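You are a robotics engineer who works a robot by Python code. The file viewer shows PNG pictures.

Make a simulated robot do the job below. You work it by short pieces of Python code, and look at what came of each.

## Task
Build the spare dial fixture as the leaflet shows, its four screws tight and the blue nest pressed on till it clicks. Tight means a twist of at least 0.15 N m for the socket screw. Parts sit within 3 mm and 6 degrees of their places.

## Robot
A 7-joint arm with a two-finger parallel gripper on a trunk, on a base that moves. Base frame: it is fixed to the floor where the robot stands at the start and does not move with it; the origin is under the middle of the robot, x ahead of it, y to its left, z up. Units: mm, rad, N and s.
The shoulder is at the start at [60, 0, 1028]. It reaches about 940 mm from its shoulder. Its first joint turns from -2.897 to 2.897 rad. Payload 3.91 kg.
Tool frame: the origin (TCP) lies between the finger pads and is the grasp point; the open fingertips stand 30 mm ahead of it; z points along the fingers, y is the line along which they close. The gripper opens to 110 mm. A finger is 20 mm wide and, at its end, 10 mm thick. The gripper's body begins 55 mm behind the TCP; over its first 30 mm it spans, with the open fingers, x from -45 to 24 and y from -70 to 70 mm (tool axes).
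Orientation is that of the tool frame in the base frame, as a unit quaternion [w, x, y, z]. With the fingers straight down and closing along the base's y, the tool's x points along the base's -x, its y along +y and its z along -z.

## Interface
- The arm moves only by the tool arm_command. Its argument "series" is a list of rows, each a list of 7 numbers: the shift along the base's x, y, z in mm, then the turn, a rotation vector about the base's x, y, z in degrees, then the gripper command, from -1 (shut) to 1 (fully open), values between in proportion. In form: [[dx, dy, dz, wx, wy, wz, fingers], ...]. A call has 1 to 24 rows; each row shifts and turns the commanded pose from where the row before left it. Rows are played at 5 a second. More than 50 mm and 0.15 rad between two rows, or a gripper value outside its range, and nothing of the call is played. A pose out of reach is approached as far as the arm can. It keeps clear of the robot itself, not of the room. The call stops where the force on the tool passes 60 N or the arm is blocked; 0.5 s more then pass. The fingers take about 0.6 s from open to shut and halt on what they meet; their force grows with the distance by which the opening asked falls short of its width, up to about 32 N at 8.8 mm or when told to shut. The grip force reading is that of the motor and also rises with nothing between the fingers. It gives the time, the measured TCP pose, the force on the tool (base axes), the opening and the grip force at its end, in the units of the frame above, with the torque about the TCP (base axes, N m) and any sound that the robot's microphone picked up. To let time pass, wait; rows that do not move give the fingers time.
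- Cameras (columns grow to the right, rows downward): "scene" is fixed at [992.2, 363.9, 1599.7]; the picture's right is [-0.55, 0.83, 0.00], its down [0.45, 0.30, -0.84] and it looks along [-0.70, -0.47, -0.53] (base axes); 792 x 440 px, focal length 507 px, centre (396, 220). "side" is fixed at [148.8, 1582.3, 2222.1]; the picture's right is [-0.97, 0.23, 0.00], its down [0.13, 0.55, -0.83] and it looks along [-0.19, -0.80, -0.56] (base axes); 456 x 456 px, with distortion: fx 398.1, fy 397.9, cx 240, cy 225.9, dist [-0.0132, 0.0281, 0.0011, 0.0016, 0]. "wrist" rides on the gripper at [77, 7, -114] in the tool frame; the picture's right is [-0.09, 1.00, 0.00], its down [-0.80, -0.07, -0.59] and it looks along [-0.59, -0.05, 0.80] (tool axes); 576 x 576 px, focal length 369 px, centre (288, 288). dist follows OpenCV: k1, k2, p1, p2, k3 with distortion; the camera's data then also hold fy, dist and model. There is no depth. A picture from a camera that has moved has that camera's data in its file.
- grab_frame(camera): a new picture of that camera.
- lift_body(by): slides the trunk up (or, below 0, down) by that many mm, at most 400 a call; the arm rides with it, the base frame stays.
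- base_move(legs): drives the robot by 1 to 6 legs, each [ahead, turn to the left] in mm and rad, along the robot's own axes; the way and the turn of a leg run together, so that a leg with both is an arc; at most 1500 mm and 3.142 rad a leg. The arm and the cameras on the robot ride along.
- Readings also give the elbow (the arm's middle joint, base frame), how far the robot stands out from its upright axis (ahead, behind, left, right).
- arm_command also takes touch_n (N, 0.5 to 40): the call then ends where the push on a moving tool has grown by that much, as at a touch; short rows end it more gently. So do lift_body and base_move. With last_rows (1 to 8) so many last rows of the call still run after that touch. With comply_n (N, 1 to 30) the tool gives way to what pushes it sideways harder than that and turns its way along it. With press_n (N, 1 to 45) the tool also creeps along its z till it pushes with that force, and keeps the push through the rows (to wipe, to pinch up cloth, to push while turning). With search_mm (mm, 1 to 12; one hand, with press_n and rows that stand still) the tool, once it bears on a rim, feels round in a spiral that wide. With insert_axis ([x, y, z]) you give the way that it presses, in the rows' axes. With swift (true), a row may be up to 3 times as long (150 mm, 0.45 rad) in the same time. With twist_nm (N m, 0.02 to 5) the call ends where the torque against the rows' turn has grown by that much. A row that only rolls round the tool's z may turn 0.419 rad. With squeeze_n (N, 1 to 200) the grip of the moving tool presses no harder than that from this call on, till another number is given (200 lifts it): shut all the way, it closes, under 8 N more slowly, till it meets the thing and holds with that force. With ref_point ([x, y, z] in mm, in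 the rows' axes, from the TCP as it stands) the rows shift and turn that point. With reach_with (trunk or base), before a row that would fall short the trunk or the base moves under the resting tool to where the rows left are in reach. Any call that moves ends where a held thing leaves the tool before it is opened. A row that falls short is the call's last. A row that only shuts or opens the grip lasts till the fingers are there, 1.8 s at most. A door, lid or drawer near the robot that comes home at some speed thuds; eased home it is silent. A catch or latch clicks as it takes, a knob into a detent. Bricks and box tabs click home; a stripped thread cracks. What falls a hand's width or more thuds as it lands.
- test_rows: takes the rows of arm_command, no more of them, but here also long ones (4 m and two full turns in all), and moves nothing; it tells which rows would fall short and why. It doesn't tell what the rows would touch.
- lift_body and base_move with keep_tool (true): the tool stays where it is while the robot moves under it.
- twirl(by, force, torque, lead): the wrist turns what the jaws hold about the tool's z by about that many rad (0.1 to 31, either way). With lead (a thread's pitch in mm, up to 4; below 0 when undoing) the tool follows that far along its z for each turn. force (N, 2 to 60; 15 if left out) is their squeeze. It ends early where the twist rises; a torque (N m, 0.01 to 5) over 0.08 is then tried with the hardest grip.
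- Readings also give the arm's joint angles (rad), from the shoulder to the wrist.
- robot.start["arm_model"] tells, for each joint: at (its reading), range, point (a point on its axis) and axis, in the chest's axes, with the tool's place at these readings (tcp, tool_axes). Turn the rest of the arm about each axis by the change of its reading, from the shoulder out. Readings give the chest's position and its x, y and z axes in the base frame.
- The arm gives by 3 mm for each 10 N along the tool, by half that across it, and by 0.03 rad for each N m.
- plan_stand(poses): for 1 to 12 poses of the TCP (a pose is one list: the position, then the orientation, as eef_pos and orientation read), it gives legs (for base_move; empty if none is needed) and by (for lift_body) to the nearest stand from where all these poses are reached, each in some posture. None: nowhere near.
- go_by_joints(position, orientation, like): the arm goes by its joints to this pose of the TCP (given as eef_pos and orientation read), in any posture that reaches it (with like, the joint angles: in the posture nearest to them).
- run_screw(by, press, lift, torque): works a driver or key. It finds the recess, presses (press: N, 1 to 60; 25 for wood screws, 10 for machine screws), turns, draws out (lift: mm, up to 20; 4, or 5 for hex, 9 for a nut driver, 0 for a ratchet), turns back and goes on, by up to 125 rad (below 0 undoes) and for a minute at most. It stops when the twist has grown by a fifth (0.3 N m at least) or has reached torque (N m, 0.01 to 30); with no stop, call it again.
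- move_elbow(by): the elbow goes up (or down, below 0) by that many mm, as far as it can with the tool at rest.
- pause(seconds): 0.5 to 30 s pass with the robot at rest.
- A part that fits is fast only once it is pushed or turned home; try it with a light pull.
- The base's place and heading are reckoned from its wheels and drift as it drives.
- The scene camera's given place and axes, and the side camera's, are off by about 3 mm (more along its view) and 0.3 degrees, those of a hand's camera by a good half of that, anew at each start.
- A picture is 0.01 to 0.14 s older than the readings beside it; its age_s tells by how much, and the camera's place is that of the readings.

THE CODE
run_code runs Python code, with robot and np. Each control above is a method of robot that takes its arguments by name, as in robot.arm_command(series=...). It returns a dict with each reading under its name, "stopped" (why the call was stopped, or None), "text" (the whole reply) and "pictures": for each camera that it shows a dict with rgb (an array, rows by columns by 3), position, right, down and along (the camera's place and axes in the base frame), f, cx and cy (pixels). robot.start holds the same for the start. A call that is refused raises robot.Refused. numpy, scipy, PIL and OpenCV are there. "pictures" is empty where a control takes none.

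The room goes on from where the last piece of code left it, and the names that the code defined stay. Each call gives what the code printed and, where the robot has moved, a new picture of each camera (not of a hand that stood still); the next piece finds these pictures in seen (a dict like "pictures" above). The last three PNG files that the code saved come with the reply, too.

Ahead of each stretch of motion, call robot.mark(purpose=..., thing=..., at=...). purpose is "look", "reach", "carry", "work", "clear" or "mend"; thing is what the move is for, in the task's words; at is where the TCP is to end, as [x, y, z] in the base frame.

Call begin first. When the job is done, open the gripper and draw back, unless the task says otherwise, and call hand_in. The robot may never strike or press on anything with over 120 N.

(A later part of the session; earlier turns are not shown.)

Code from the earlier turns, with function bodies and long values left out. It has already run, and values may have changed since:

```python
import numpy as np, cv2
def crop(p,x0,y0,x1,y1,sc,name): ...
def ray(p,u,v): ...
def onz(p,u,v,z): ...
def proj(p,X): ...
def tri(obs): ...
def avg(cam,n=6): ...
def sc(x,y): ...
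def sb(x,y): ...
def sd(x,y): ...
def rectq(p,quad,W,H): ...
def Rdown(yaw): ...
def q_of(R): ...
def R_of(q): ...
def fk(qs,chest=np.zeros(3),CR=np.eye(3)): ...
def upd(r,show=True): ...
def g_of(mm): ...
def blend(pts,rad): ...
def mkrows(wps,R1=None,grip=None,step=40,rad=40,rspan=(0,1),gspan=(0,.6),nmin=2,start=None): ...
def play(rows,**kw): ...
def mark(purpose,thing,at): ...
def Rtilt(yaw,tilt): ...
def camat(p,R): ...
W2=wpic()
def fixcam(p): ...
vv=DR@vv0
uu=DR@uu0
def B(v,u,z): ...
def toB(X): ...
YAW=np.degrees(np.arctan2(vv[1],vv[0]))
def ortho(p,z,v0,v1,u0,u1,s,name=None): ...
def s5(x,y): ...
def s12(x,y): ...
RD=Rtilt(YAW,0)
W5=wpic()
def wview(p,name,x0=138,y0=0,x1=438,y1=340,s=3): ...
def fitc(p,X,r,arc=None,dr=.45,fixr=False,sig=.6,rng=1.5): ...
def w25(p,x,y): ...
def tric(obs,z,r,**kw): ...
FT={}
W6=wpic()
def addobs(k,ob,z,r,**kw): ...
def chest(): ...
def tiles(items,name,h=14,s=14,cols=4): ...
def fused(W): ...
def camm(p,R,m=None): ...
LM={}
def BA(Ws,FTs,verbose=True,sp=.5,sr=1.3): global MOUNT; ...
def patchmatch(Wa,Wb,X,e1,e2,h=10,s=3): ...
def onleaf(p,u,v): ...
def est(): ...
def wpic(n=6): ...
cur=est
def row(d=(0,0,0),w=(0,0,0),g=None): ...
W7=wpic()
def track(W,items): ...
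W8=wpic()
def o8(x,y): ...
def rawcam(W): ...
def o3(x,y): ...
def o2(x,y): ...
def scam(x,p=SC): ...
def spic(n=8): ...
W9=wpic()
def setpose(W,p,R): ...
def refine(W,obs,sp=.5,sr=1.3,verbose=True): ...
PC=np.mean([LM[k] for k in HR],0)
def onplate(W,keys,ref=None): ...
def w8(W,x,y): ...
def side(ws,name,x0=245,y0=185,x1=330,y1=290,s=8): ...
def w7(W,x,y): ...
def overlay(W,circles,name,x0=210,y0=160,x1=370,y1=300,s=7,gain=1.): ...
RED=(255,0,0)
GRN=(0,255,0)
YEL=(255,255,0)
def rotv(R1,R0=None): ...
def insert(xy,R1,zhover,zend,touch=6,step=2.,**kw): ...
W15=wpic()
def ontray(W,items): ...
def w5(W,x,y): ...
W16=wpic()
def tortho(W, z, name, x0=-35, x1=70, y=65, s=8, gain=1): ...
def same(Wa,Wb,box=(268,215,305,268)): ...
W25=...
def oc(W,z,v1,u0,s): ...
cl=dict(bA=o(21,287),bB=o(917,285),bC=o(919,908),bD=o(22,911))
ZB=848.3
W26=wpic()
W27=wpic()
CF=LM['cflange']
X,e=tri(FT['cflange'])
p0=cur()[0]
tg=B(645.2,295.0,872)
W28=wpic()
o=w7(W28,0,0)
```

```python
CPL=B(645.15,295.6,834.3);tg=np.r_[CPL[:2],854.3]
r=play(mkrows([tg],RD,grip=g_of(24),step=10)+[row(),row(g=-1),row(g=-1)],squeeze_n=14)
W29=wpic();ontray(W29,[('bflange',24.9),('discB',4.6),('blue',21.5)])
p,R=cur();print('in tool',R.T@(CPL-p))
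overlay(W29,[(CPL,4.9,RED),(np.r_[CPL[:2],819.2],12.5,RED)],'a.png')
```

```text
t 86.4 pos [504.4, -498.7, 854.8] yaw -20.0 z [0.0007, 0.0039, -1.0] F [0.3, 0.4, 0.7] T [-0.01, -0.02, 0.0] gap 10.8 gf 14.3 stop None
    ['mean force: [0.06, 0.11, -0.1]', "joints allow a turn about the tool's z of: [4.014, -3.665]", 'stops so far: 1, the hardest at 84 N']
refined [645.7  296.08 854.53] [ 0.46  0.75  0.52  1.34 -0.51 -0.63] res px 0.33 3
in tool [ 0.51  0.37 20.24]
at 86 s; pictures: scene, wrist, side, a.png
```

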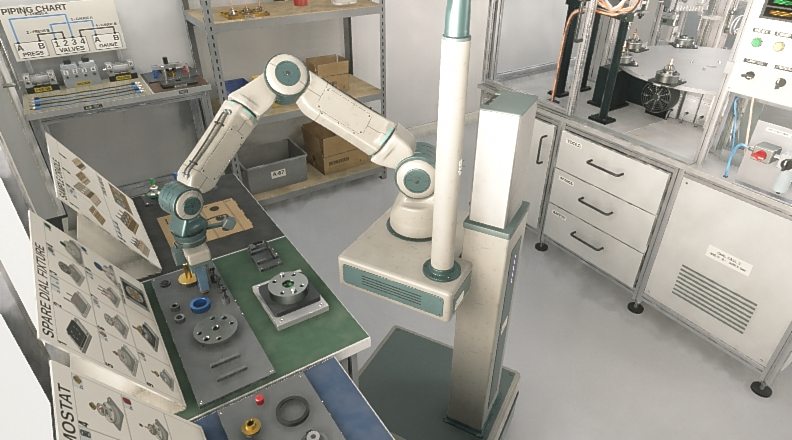

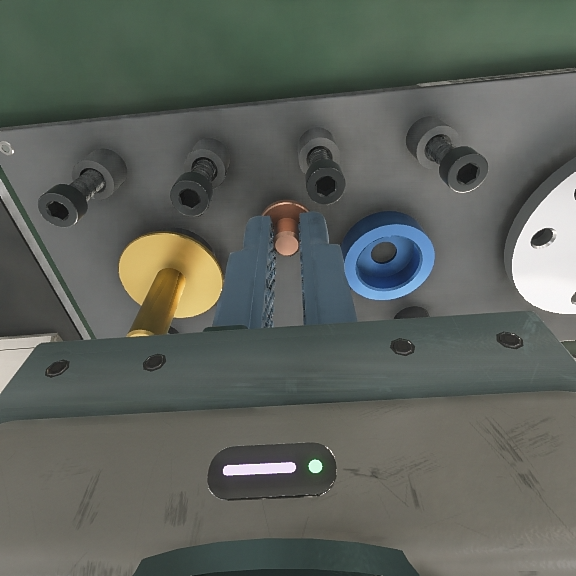

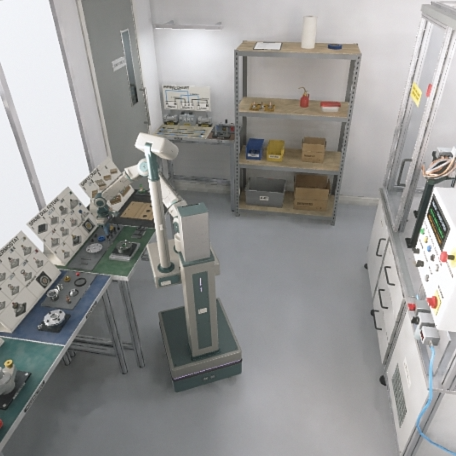

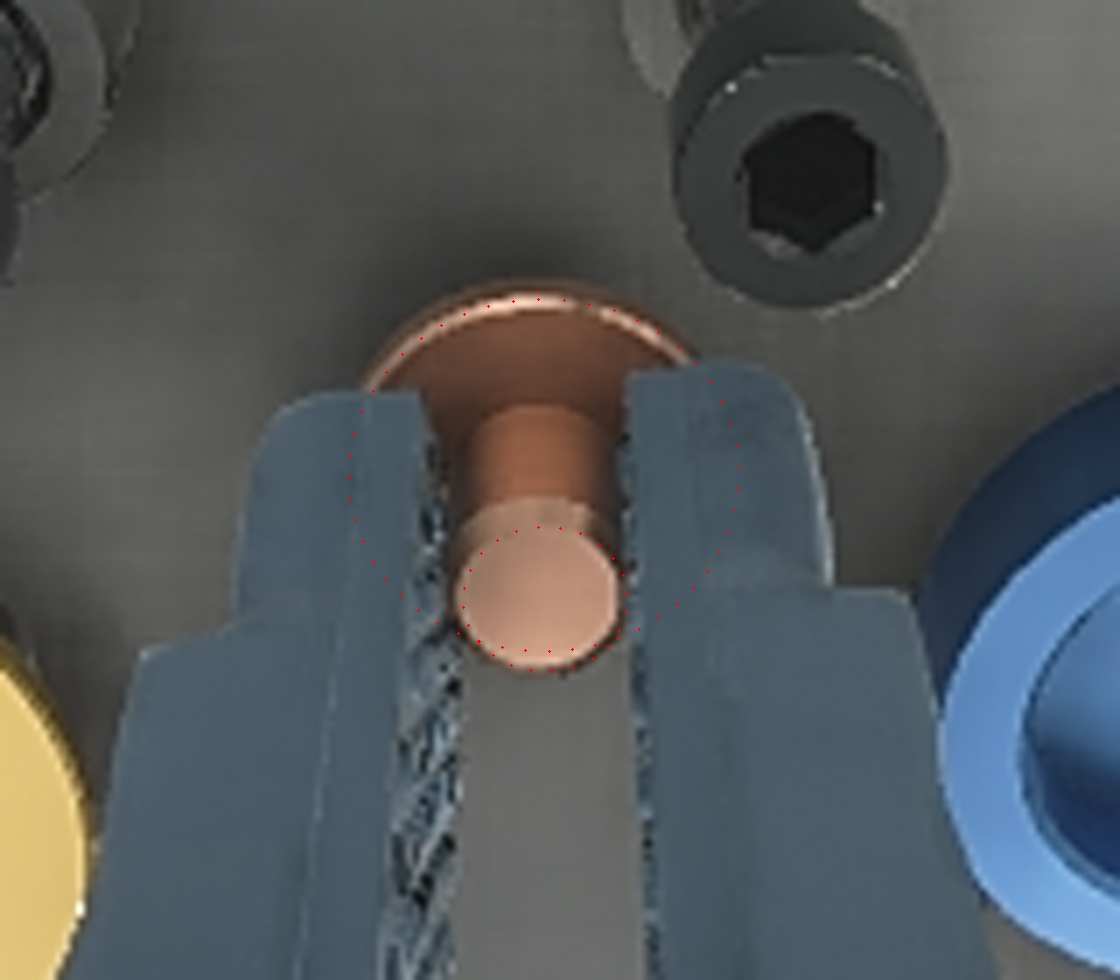

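```python
BC=B(485.5,170.25,ZB)
tg=BC+[0,0,56]+.5*vv;p0=cur()[0];mark('carry','copper plunger',BC+[0,0,33])
r=play(mkrows([[*p0[:2],924],[*tg[:2],922],tg],RD,step=26,rad=18,rspan=(.3,.9)))
W30=wpic();print(toB(cur()[0]),toB(tg))
def onbolts(W,ref=None,keys=('bA','bB','bC','bD')):
    ref=W25 if ref is None else ref;obs=[]
    for k in keys:
        m=patchmatch(ref,W,LM[k],uu,vv,h=6.5,s=5)
        if m and m[0]>.75: obs.append((LM[k],m[1]))
    if obs: refine(W,obs)
    else: print('no bolts')
onbolts(W30)
p,R=cur();print('bore in tool',R.T@(BC-p))
overlay(W30,[(BC,14.5,RED),(BC,45.1,RED),(p+R@[.5,.1,20.2],4.9,GRN),(p+R@[.5,.1,35.3],12.5,GRN)],'a.png',170,90,400,300,5)
```

```text
t 89.4 pos [399.4, -323.0, 904.4] yaw -20.0 z [0.0003, 0.002, -1.0] F [-0.5, -0.4, -0.2] T [0.01, -0.05, -0.01] gap 10.9 gf 14.3 stop None
    ["joints allow a turn about the tool's z of: [3.665, -4.189]", 'stops so far: 1, the hardest at 84 N']
[486.16 170.26 903.85] [486.   170.25 904.3 ]
refined [486.21 169.92 904.19] [ 0.17  0.31  0.34  0.04 -0.03  0.69] res px 0.13 4
bore in tool [ 0.72 -0.34 55.89]
at 89 s; pictures: scene, wrist, side, a.png
```

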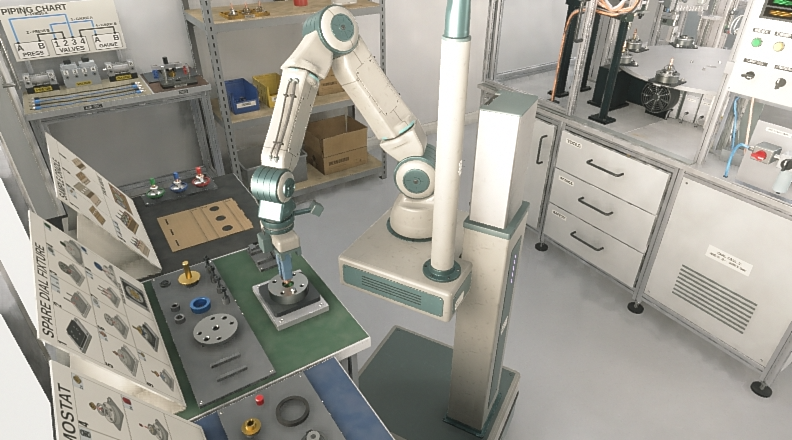

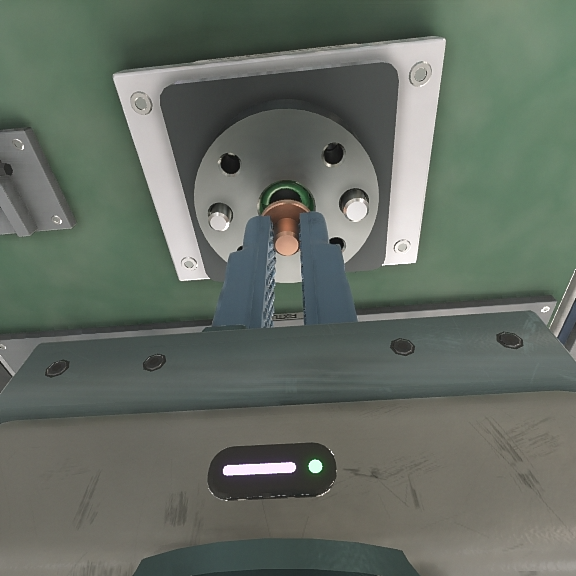

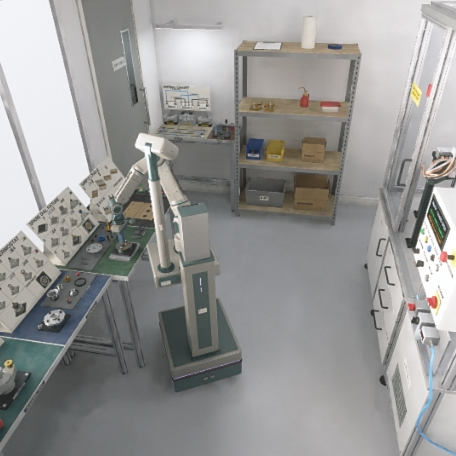

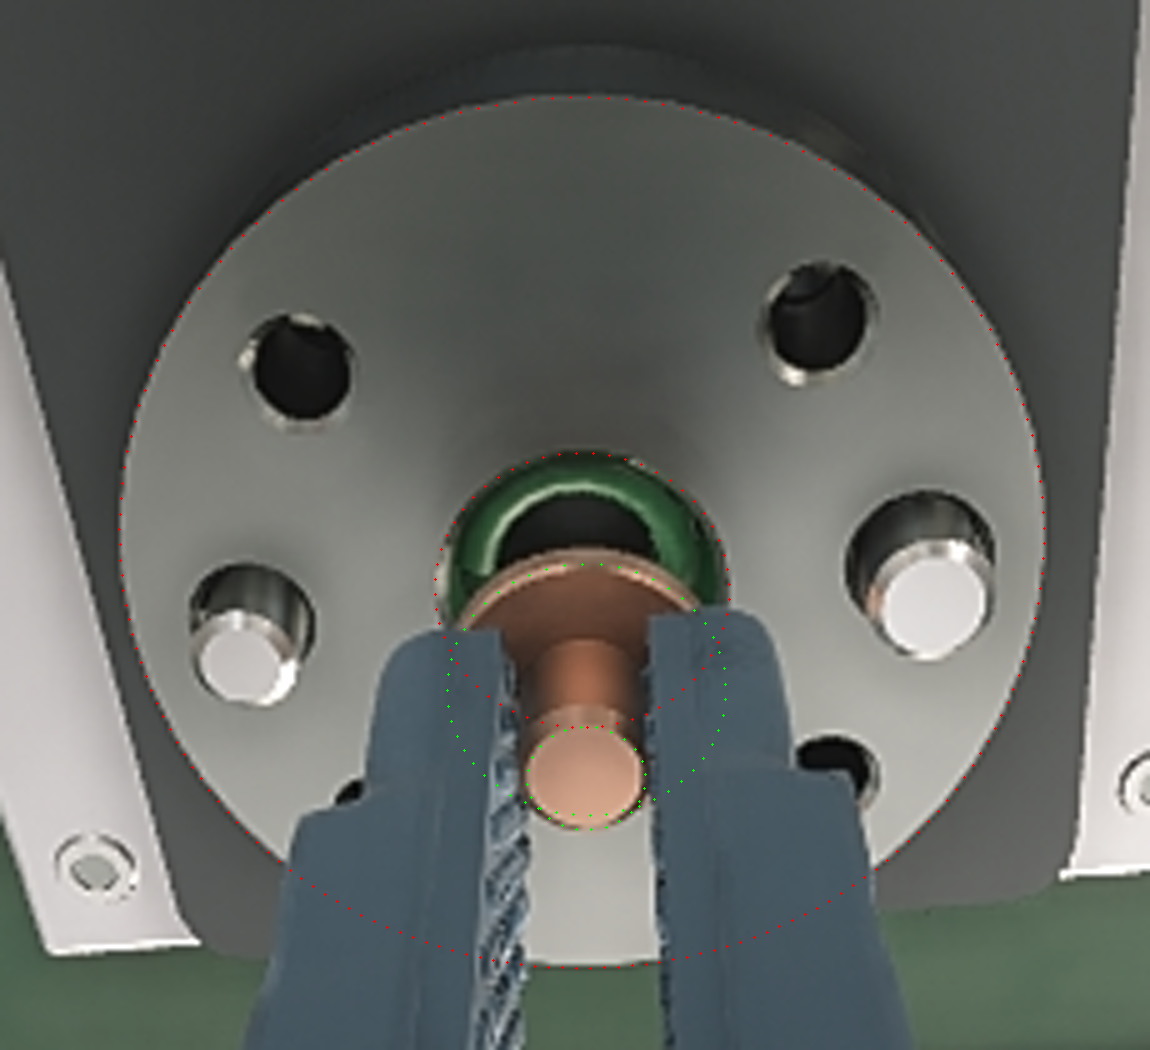

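```python
r=insert(BC+.55*vv+.1*uu,RD,900,880.3,touch=5,step=1.6)
W31=wpic();onbolts(W31)
p,R=cur();print('bore in tool',R.T@(BC-p))
overlay(W31,[(BC,14.5,RED),(BC,45.1,RED),(p+R@[.5,.1,20.2],4.9,GRN),(p+R@[.5,.1,35.3],12.5,GRN)],'a.png')
```

```text
t 92.4 pos [398.0, -324.0, 882.7] yaw -20.0 z [0.0003, 0.002, -1.0] F [-1.1, -0.6, 3.6] T [-0.03, 0.04, 0.07] gap 10.9 gf 14.3 stop None
    ["joints allow a turn about the tool's z of: [3.665, -4.189]", 'stops so far: 1, the hardest at 84 N']
   B [485.36 170.71 881.95] Fvu [-0.8  0.9  3.6]
refined [485.72 170.57 882.73] [ 0.21  0.06  0.5   0.04 -0.22 -0.48] res px 0.11 4
bore in tool [ 0.18  0.31 34.43]
at 92 s; pictures: scene, wrist, side, a.png
```

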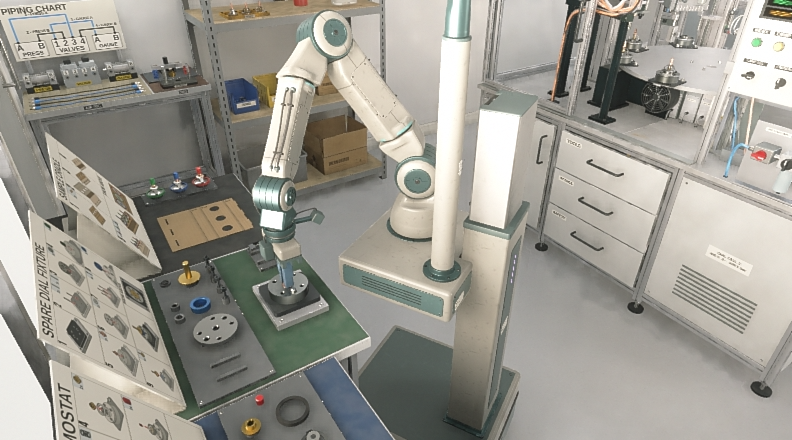

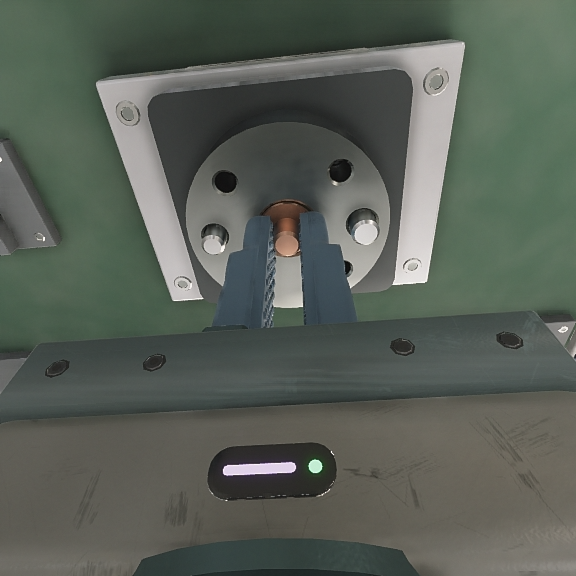

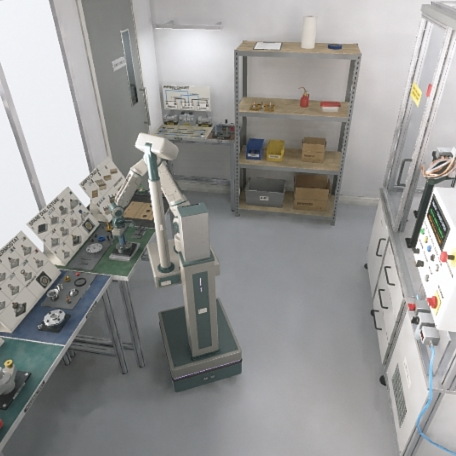

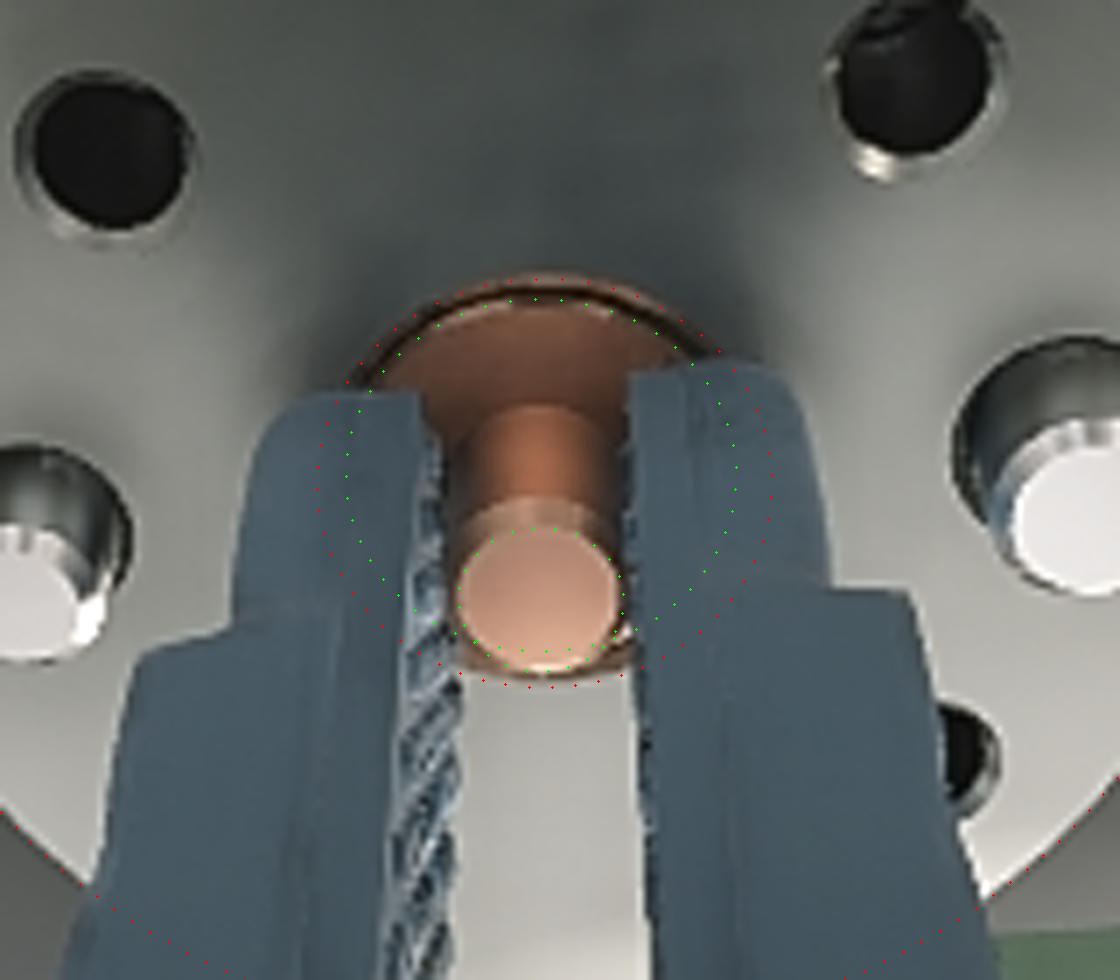

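```python
p0=cur()[0];mark('clear','copper plunger',p0+[0,0,30])
r=play([row((0,0,1.),g=g_of(18)),row(g=g_of(30))])
W32=wpic();onbolts(W32)
d=LM['disc']-LM['discL'];psi=np.degrees(np.arctan2(d@vv,d@uu));print(psi)
RC=Rtilt(YAW+psi,0);tg=np.r_[LM['disc'][:2],872]
if not r['stopped']:
    mark('reach','cover disc',np.r_[LM['disc'][:2],843.5]);p0=cur()[0]
    r=play(mkrows([[*p0[:2],918],[*tg[:2],908],tg],RC,grip=1,step=38,rad=18,rspan=(.15,.95),gspan=(.15,.7)),squeeze_n=200)
    W33=wpic();print(toB(cur()[0]),r['joint angles'])
    ortho(W33,821.3,602.5,722.5,87,207,8,'b.png')
ortho(W32,ZB,426,546,110,230,8,'a.png');
```

```text
t 92.9 pos [398.6, -325.1, 881.4] yaw -20.0 z [-0.0016, 0.0023, -1.0] F [-0.2, -0.2, 0.1] T [0.03, 0.0, 0.0] gap 29.9 gf 0.0 stop None
    ["joints allow a turn about the tool's z of: [3.665, -4.189]", 'stops so far: 1, the hardest at 84 N']
refined [486.04 170.37 881.36] [-0.24  0.32  0.16  0.08  0.22  0.57] res px 0.11 3
-50.05718001043933
t 95.3 pos [570.9, -362.7, 872.1] yaw -70.8 z [-0.0044, 0.0007, -1.0] F [0.2, 0.0, -0.9] T [-0.01, 0.0, 0.01] gap 110.3 gf 0.0 stop None
    ["joints allow a turn about the tool's z of: [2.793, -4.712]", 'stops so far: 1, the hardest at 84 N']
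[662.51 147.05 871.66] [-0.754, 0.801, 0.588, 1.611, -0.534, 0.899, 1.358]
at 95 s; pictures: scene, wrist, side, b.png, a.png
```

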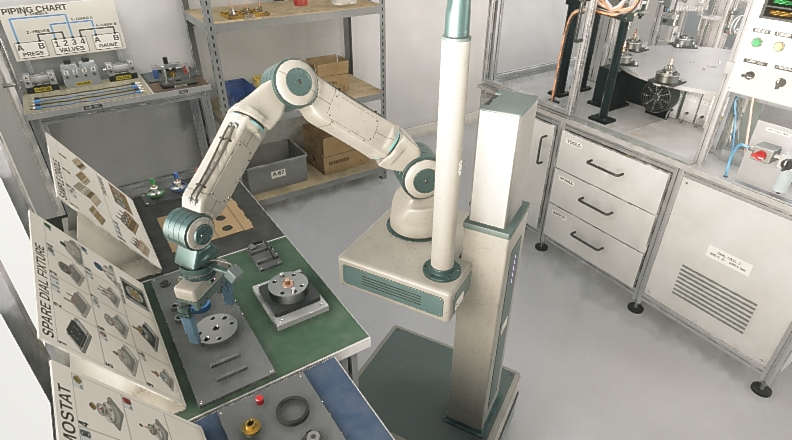

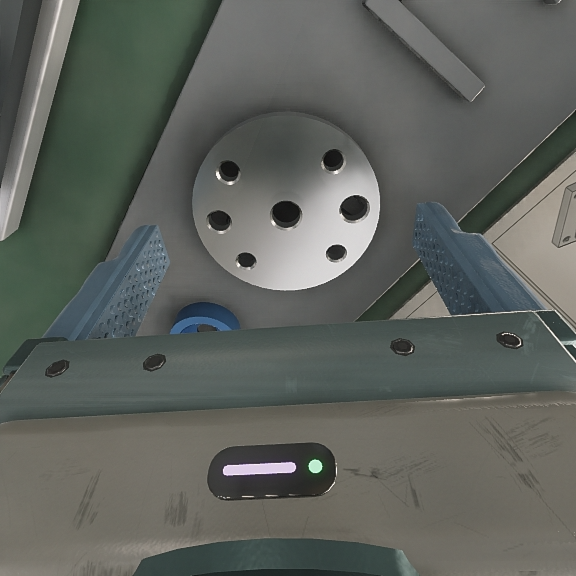

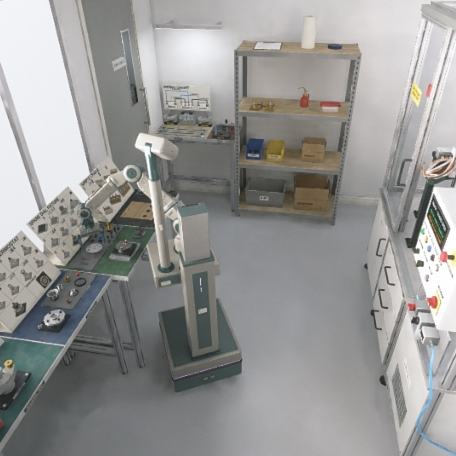

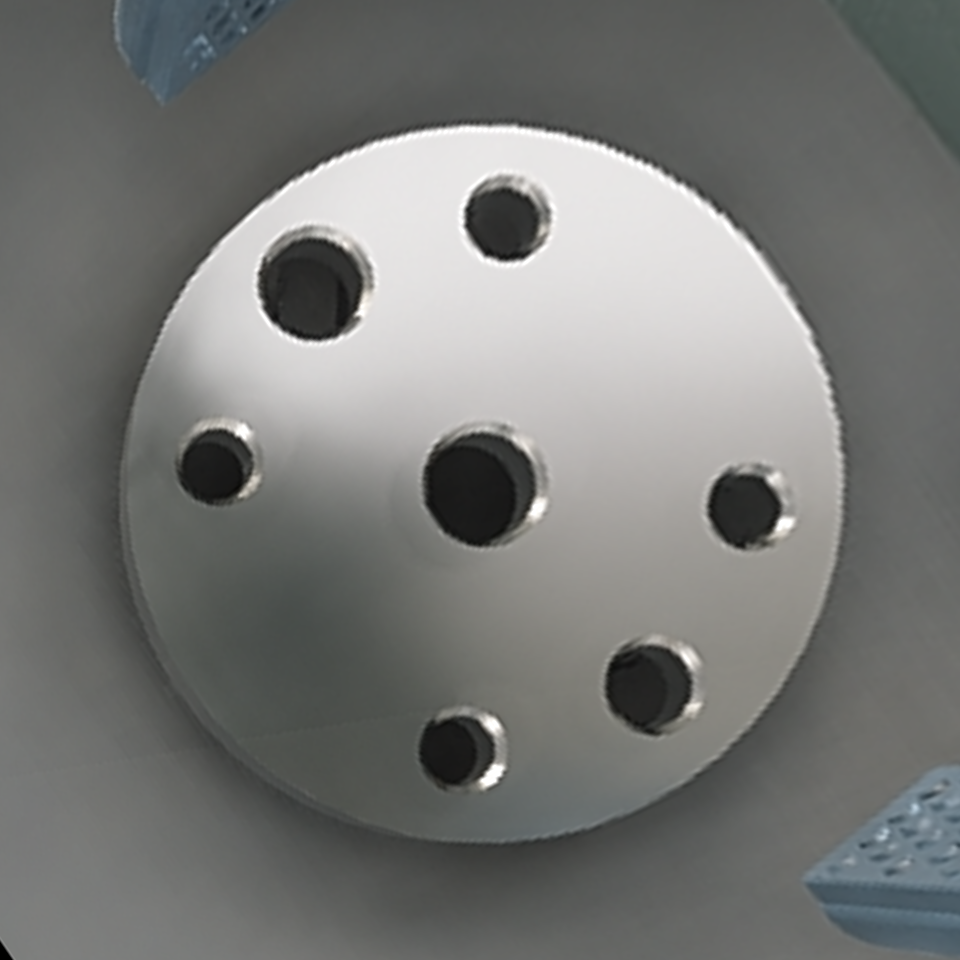

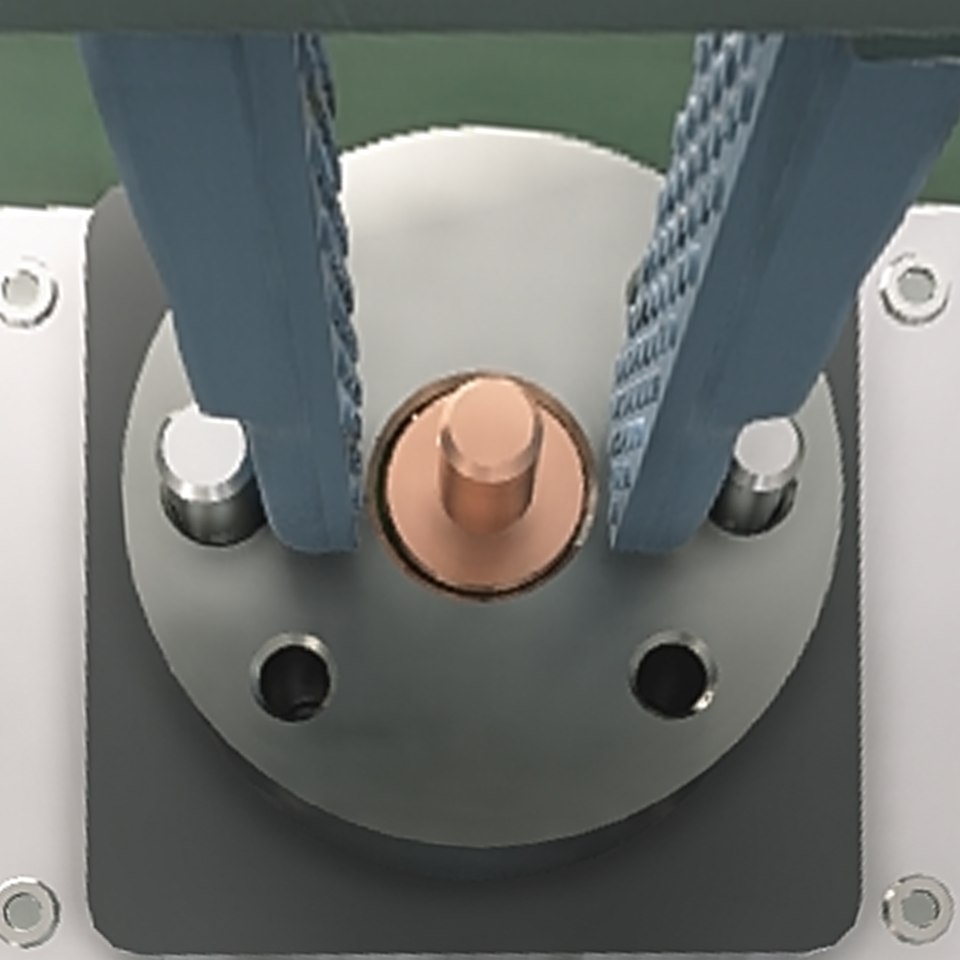

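```python
DC=LM['disc']
overlay(W29,[(DC,45.1,RED),(DC-[0,0,6],45.1,YEL),(DC-[0,0,10],45.1,GRN)],'a.png',480,140,576,300,6)
overlay(W9,[(DC,45.1,RED),(DC-[0,0,6],45.1,YEL),(DC-[0,0,10],45.1,GRN)],'b.png',240,265,350,325,10)
overlay(W33,[(B(662.05,147.9,820.8),45.1,RED),(B(662.05,147.9,820.8),7.8,RED),(B(662.05,147.9,812.8),6.6,YEL),(B(662.05,147.9,810.8),6.6,GRN)],'c.png',256,185,316,245,14,gain=2.5)
```

```text
at 95 s; pictures: a.png, b.png, c.png
```

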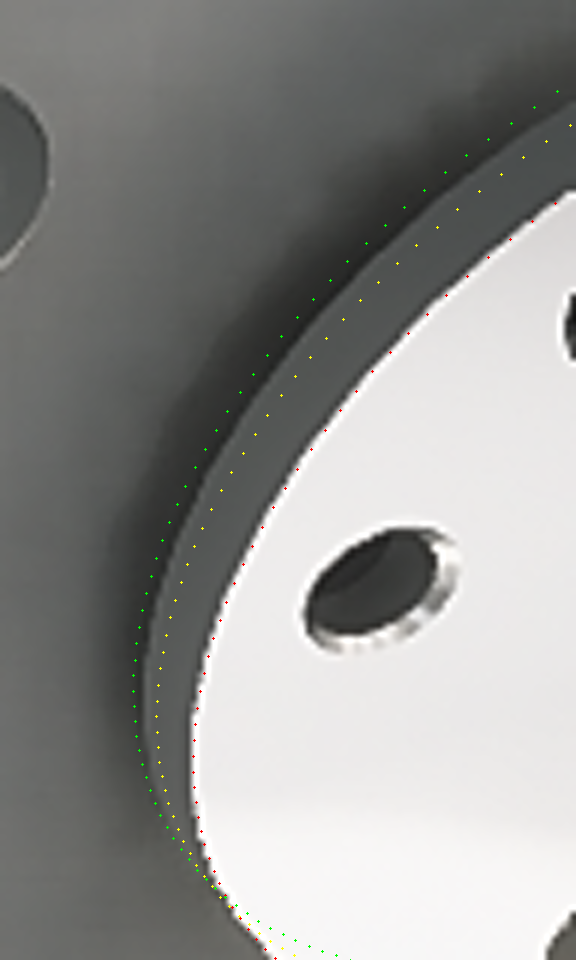

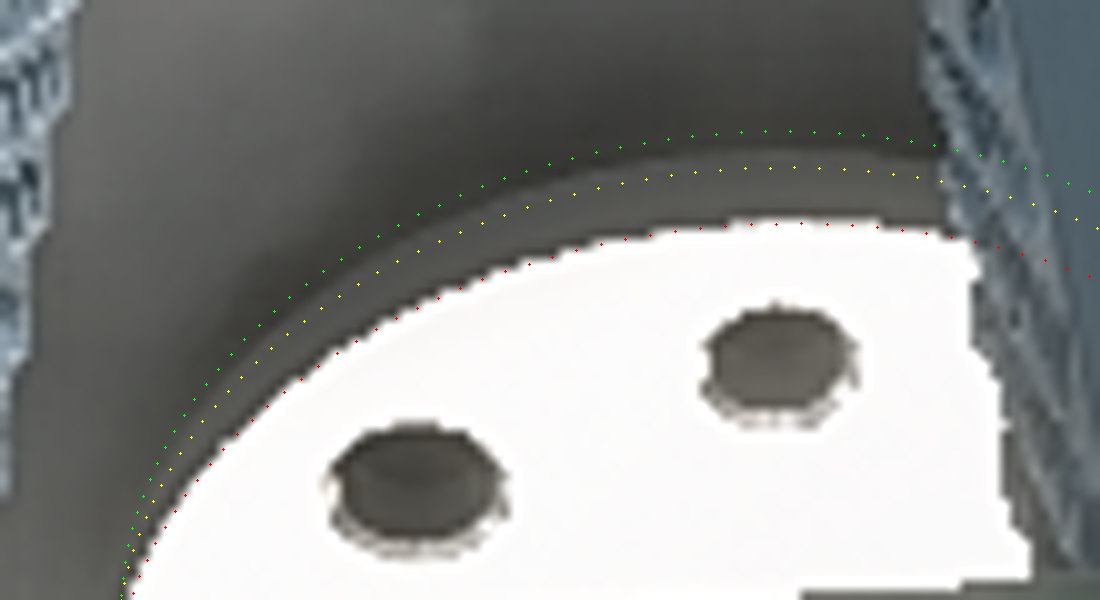

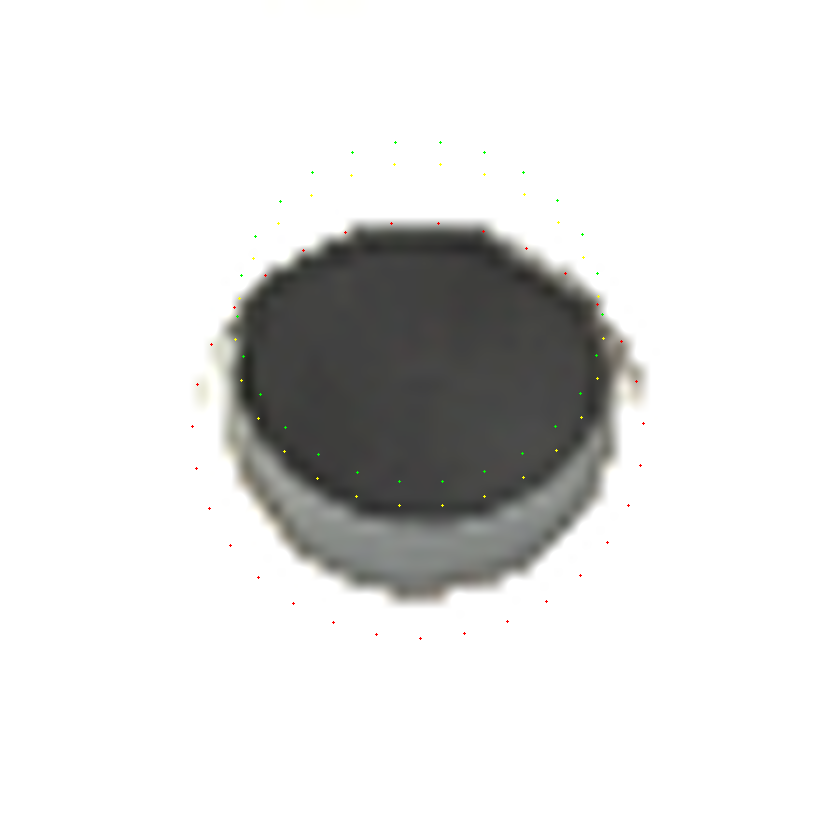

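```python
RC=Rtilt(YAW-49.9,0);tg=B(662.05,147.9,844.0)
r=play(mkrows([tg],RC,grip=g_of(102),step=13)+[row(),row(g=-1),row(g=-1)],squeeze_n=25)
W34=wpic();print(toB(cur()[0]))
tortho(W34,23,'a.png',x0=-50,x1=60);
```

```text
t 97.6 pos [571.7, -364.8, 845.0] yaw -69.6 z [-0.0006, -0.0044, -1.0] F [2.0, 1.1, 1.7] T [0.01, -0.05, -0.03] gap 89.4 gf 24.5 stop None
    ['mean force: [0.75, 0.17, 0.06]', "joints allow a turn about the tool's z of: [2.793, -4.712]", 'stops so far: 1, the hardest at 84 N']
[662.2  148.03 844.24]
at 98 s; pictures: scene, wrist, side, a.png
```

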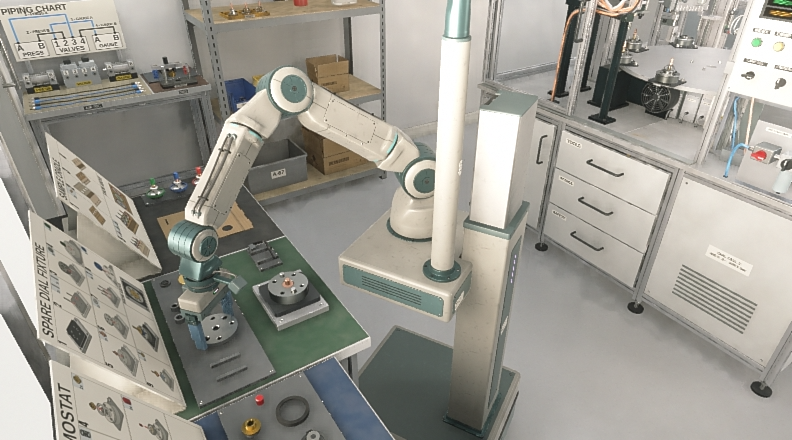

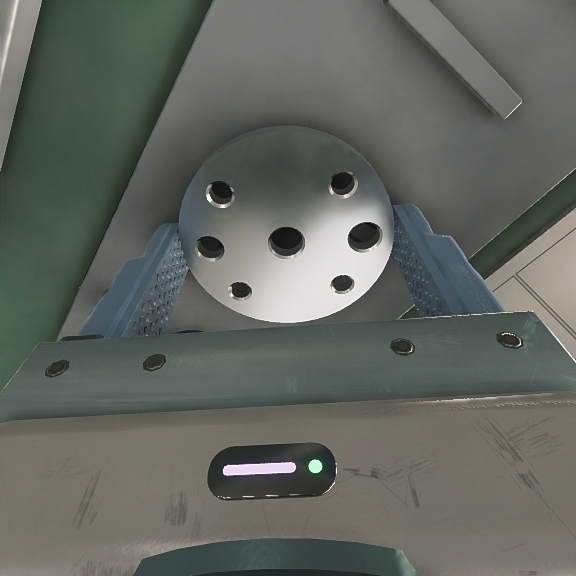

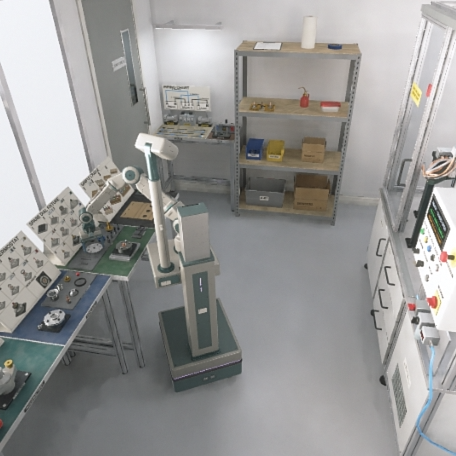

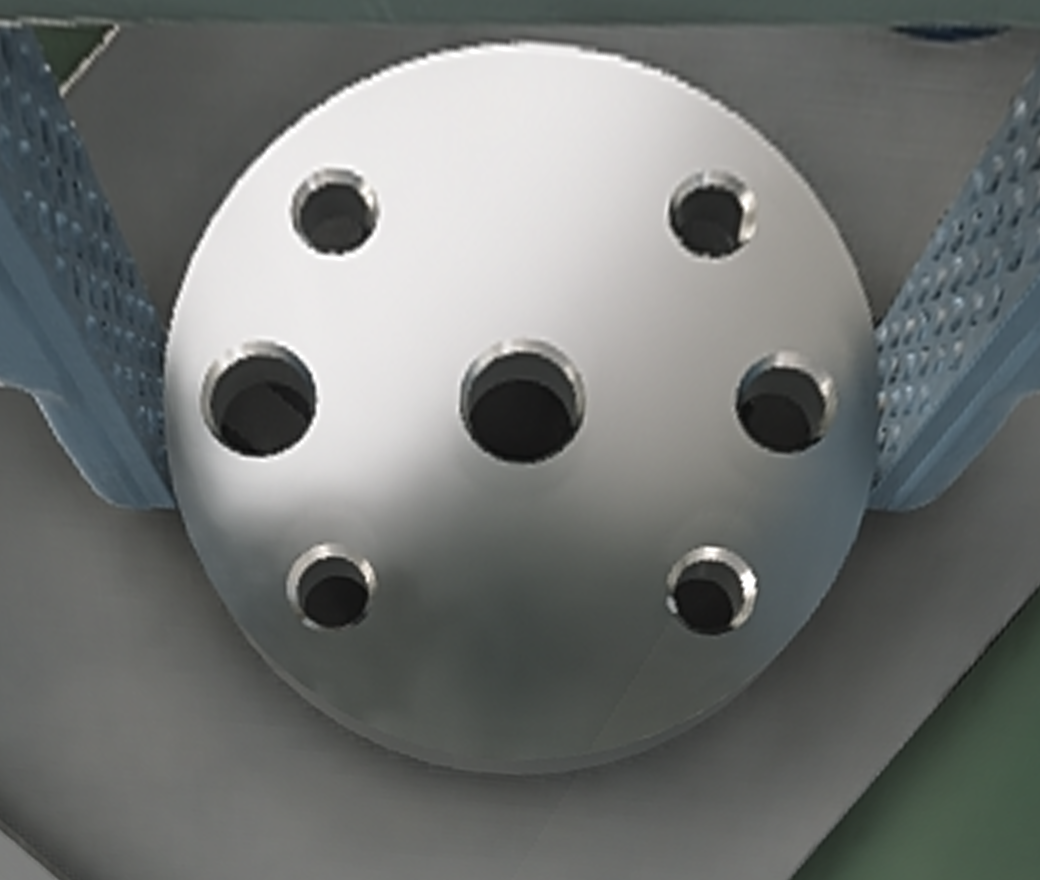

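```python
RV=Rtilt(YAW+.65,0);tg=BC+[0,0,52]-.3*vv-.3*uu;mark('carry','cover disc',BC+[0,0,32])
r=play([row((0,0,2)),row((0,0,3))]);W=wpic(3)
if same(W34,W,(200,170,370,305)):
    p0=cur()[0]
    r=play(mkrows([[*p0[:2],912],[*tg[:2],912],tg],RV,step=24,rad=26,rspan=(.14,.92)))
    W35=wpic();print(toB(cur()[0]),toB(tg));onbolts(W35,keys=('bC','bD'))
    tortho(W35,23,'a.png',x0=-50,x1=60)
    overlay(W35,[(BC,45.1,RED)],'b.png',170,90,400,300,5)
```

```text
t 98.4 pos [569.4, -364.7, 847.3] yaw -69.8 z [-0.0002, -0.0072, -1.0] F [0.2, -0.1, -3.1] T [0.02, -0.01, -0.01] gap 89.4 gf 24.8 stop None
    ["joints allow a turn about the tool's z of: [2.793, -4.712]", 'stops so far: 1, the hardest at 84 N']
held shift px [0. 0.] 0.999
t 101.4 pos [398.7, -324.0, 901.6] yaw -19.5 z [0.002, -0.0003, -1.0] F [1.5, -0.2, -3.4] T [-0.01, -0.04, 0.01] gap 89.4 gf 24.5 stop None
    ["joints allow a turn about the tool's z of: [3.665, -4.189]", 'stops so far: 1, the hardest at 84 N']
[485.56 169.32 901.66] [485.2  169.95 900.3 ]
refined [485.4  168.95 902.38] [-0.02  0.41  0.72  0.22  0.22  0.55] res px 0.25 2
at 101 s; pictures: scene, wrist, side, a.png, b.png
```

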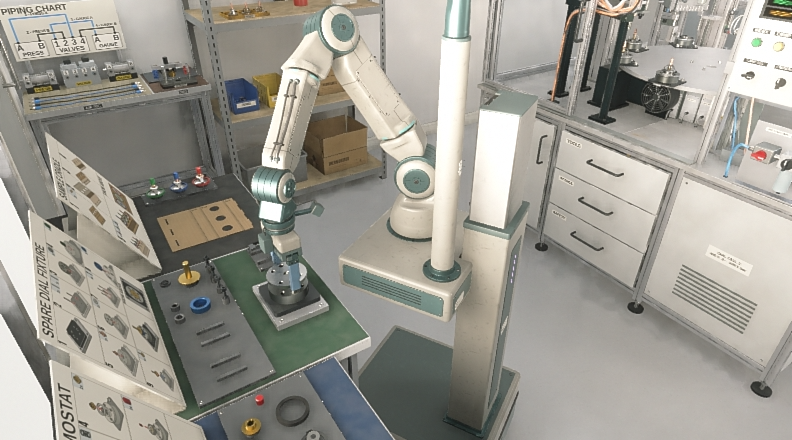

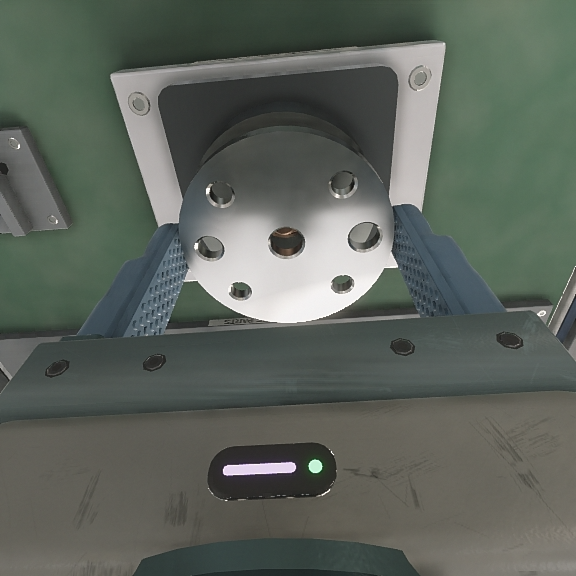

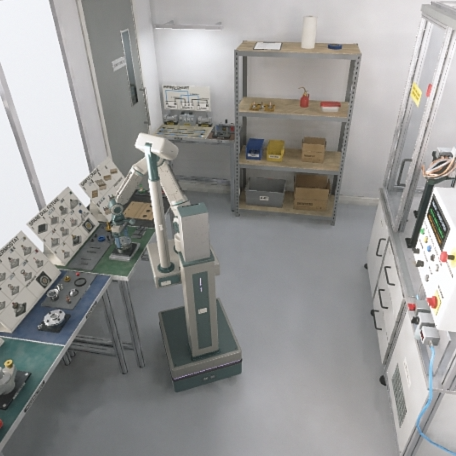

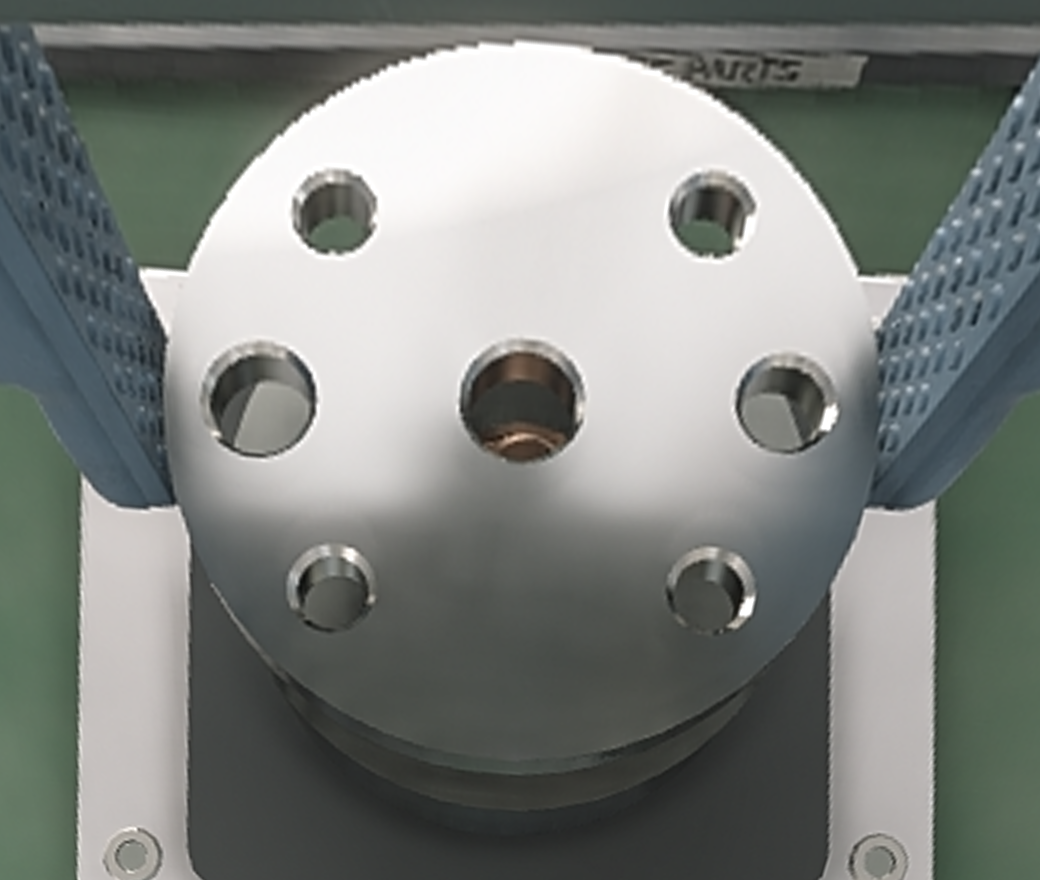

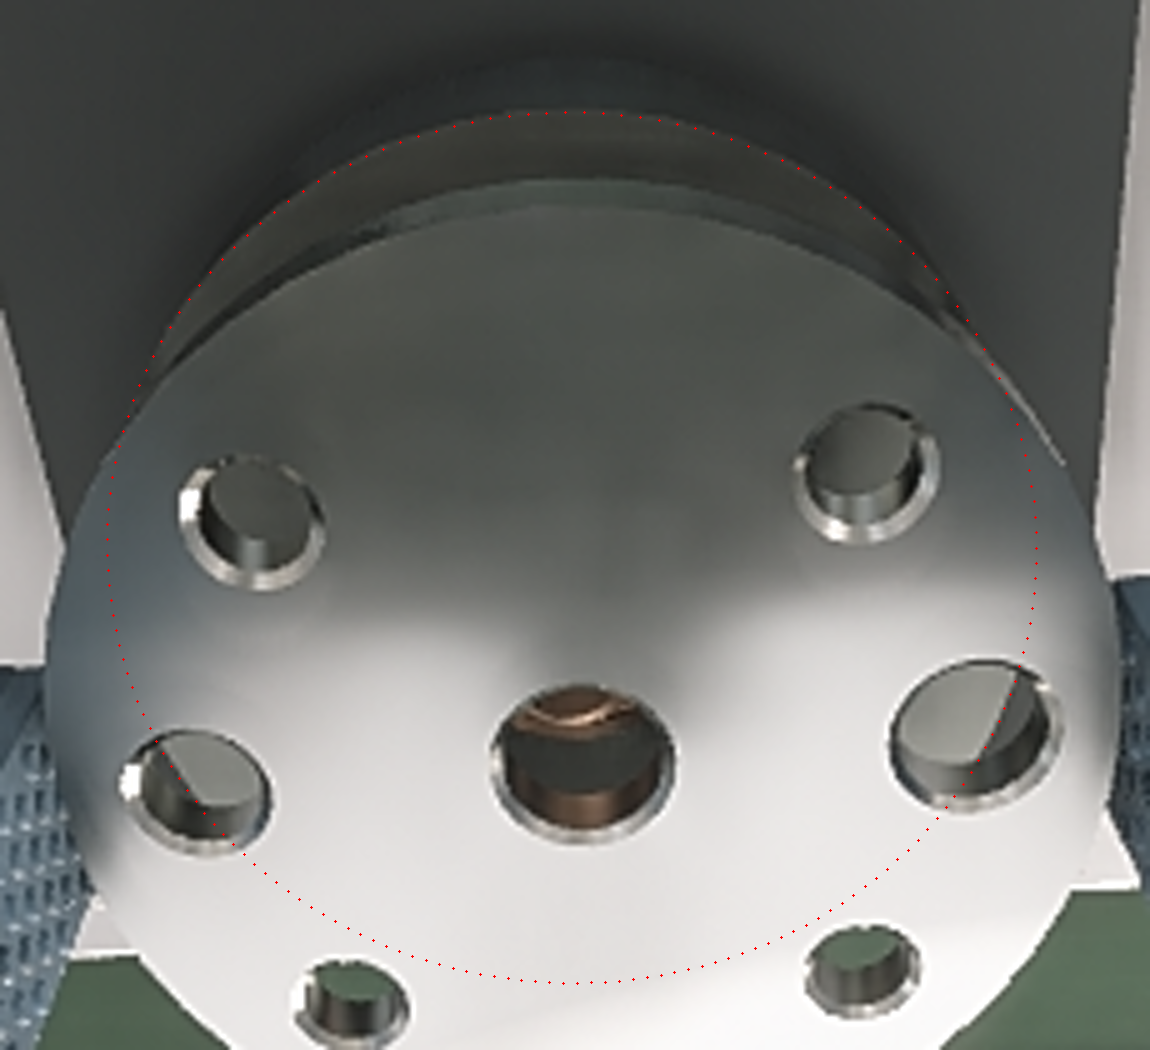

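```python
r=insert(BC-.3*vv-.3*uu,RV,898.5,878.8,touch=9,step=1.5)
W36=wpic();onbolts(W36,keys=('bC','bD'))
tortho(W36,23,'a.png',x0=-50,x1=60);
```

```text
t 104.6 pos [397.6, -326.0, 882.1] yaw -19.5 z [0.005, 0.0052, -1.0] F [0.0, -1.8, 4.0] T [0.25, -0.07, -0.04] gap 89.4 gf 24.4 stop None
    ["joints allow a turn about the tool's z of: [3.665, -4.189]", 'stops so far: 1, the hardest at 84 N']
   B [485.55 171.33 880.71] Fvu [0.6 1.7 4. ]
refined [485.25 170.69 880.94] [-0.19  0.58  0.37  0.24  0.2   0.39] res px 0.15 2
at 105 s; pictures: scene, wrist, side, a.png
```

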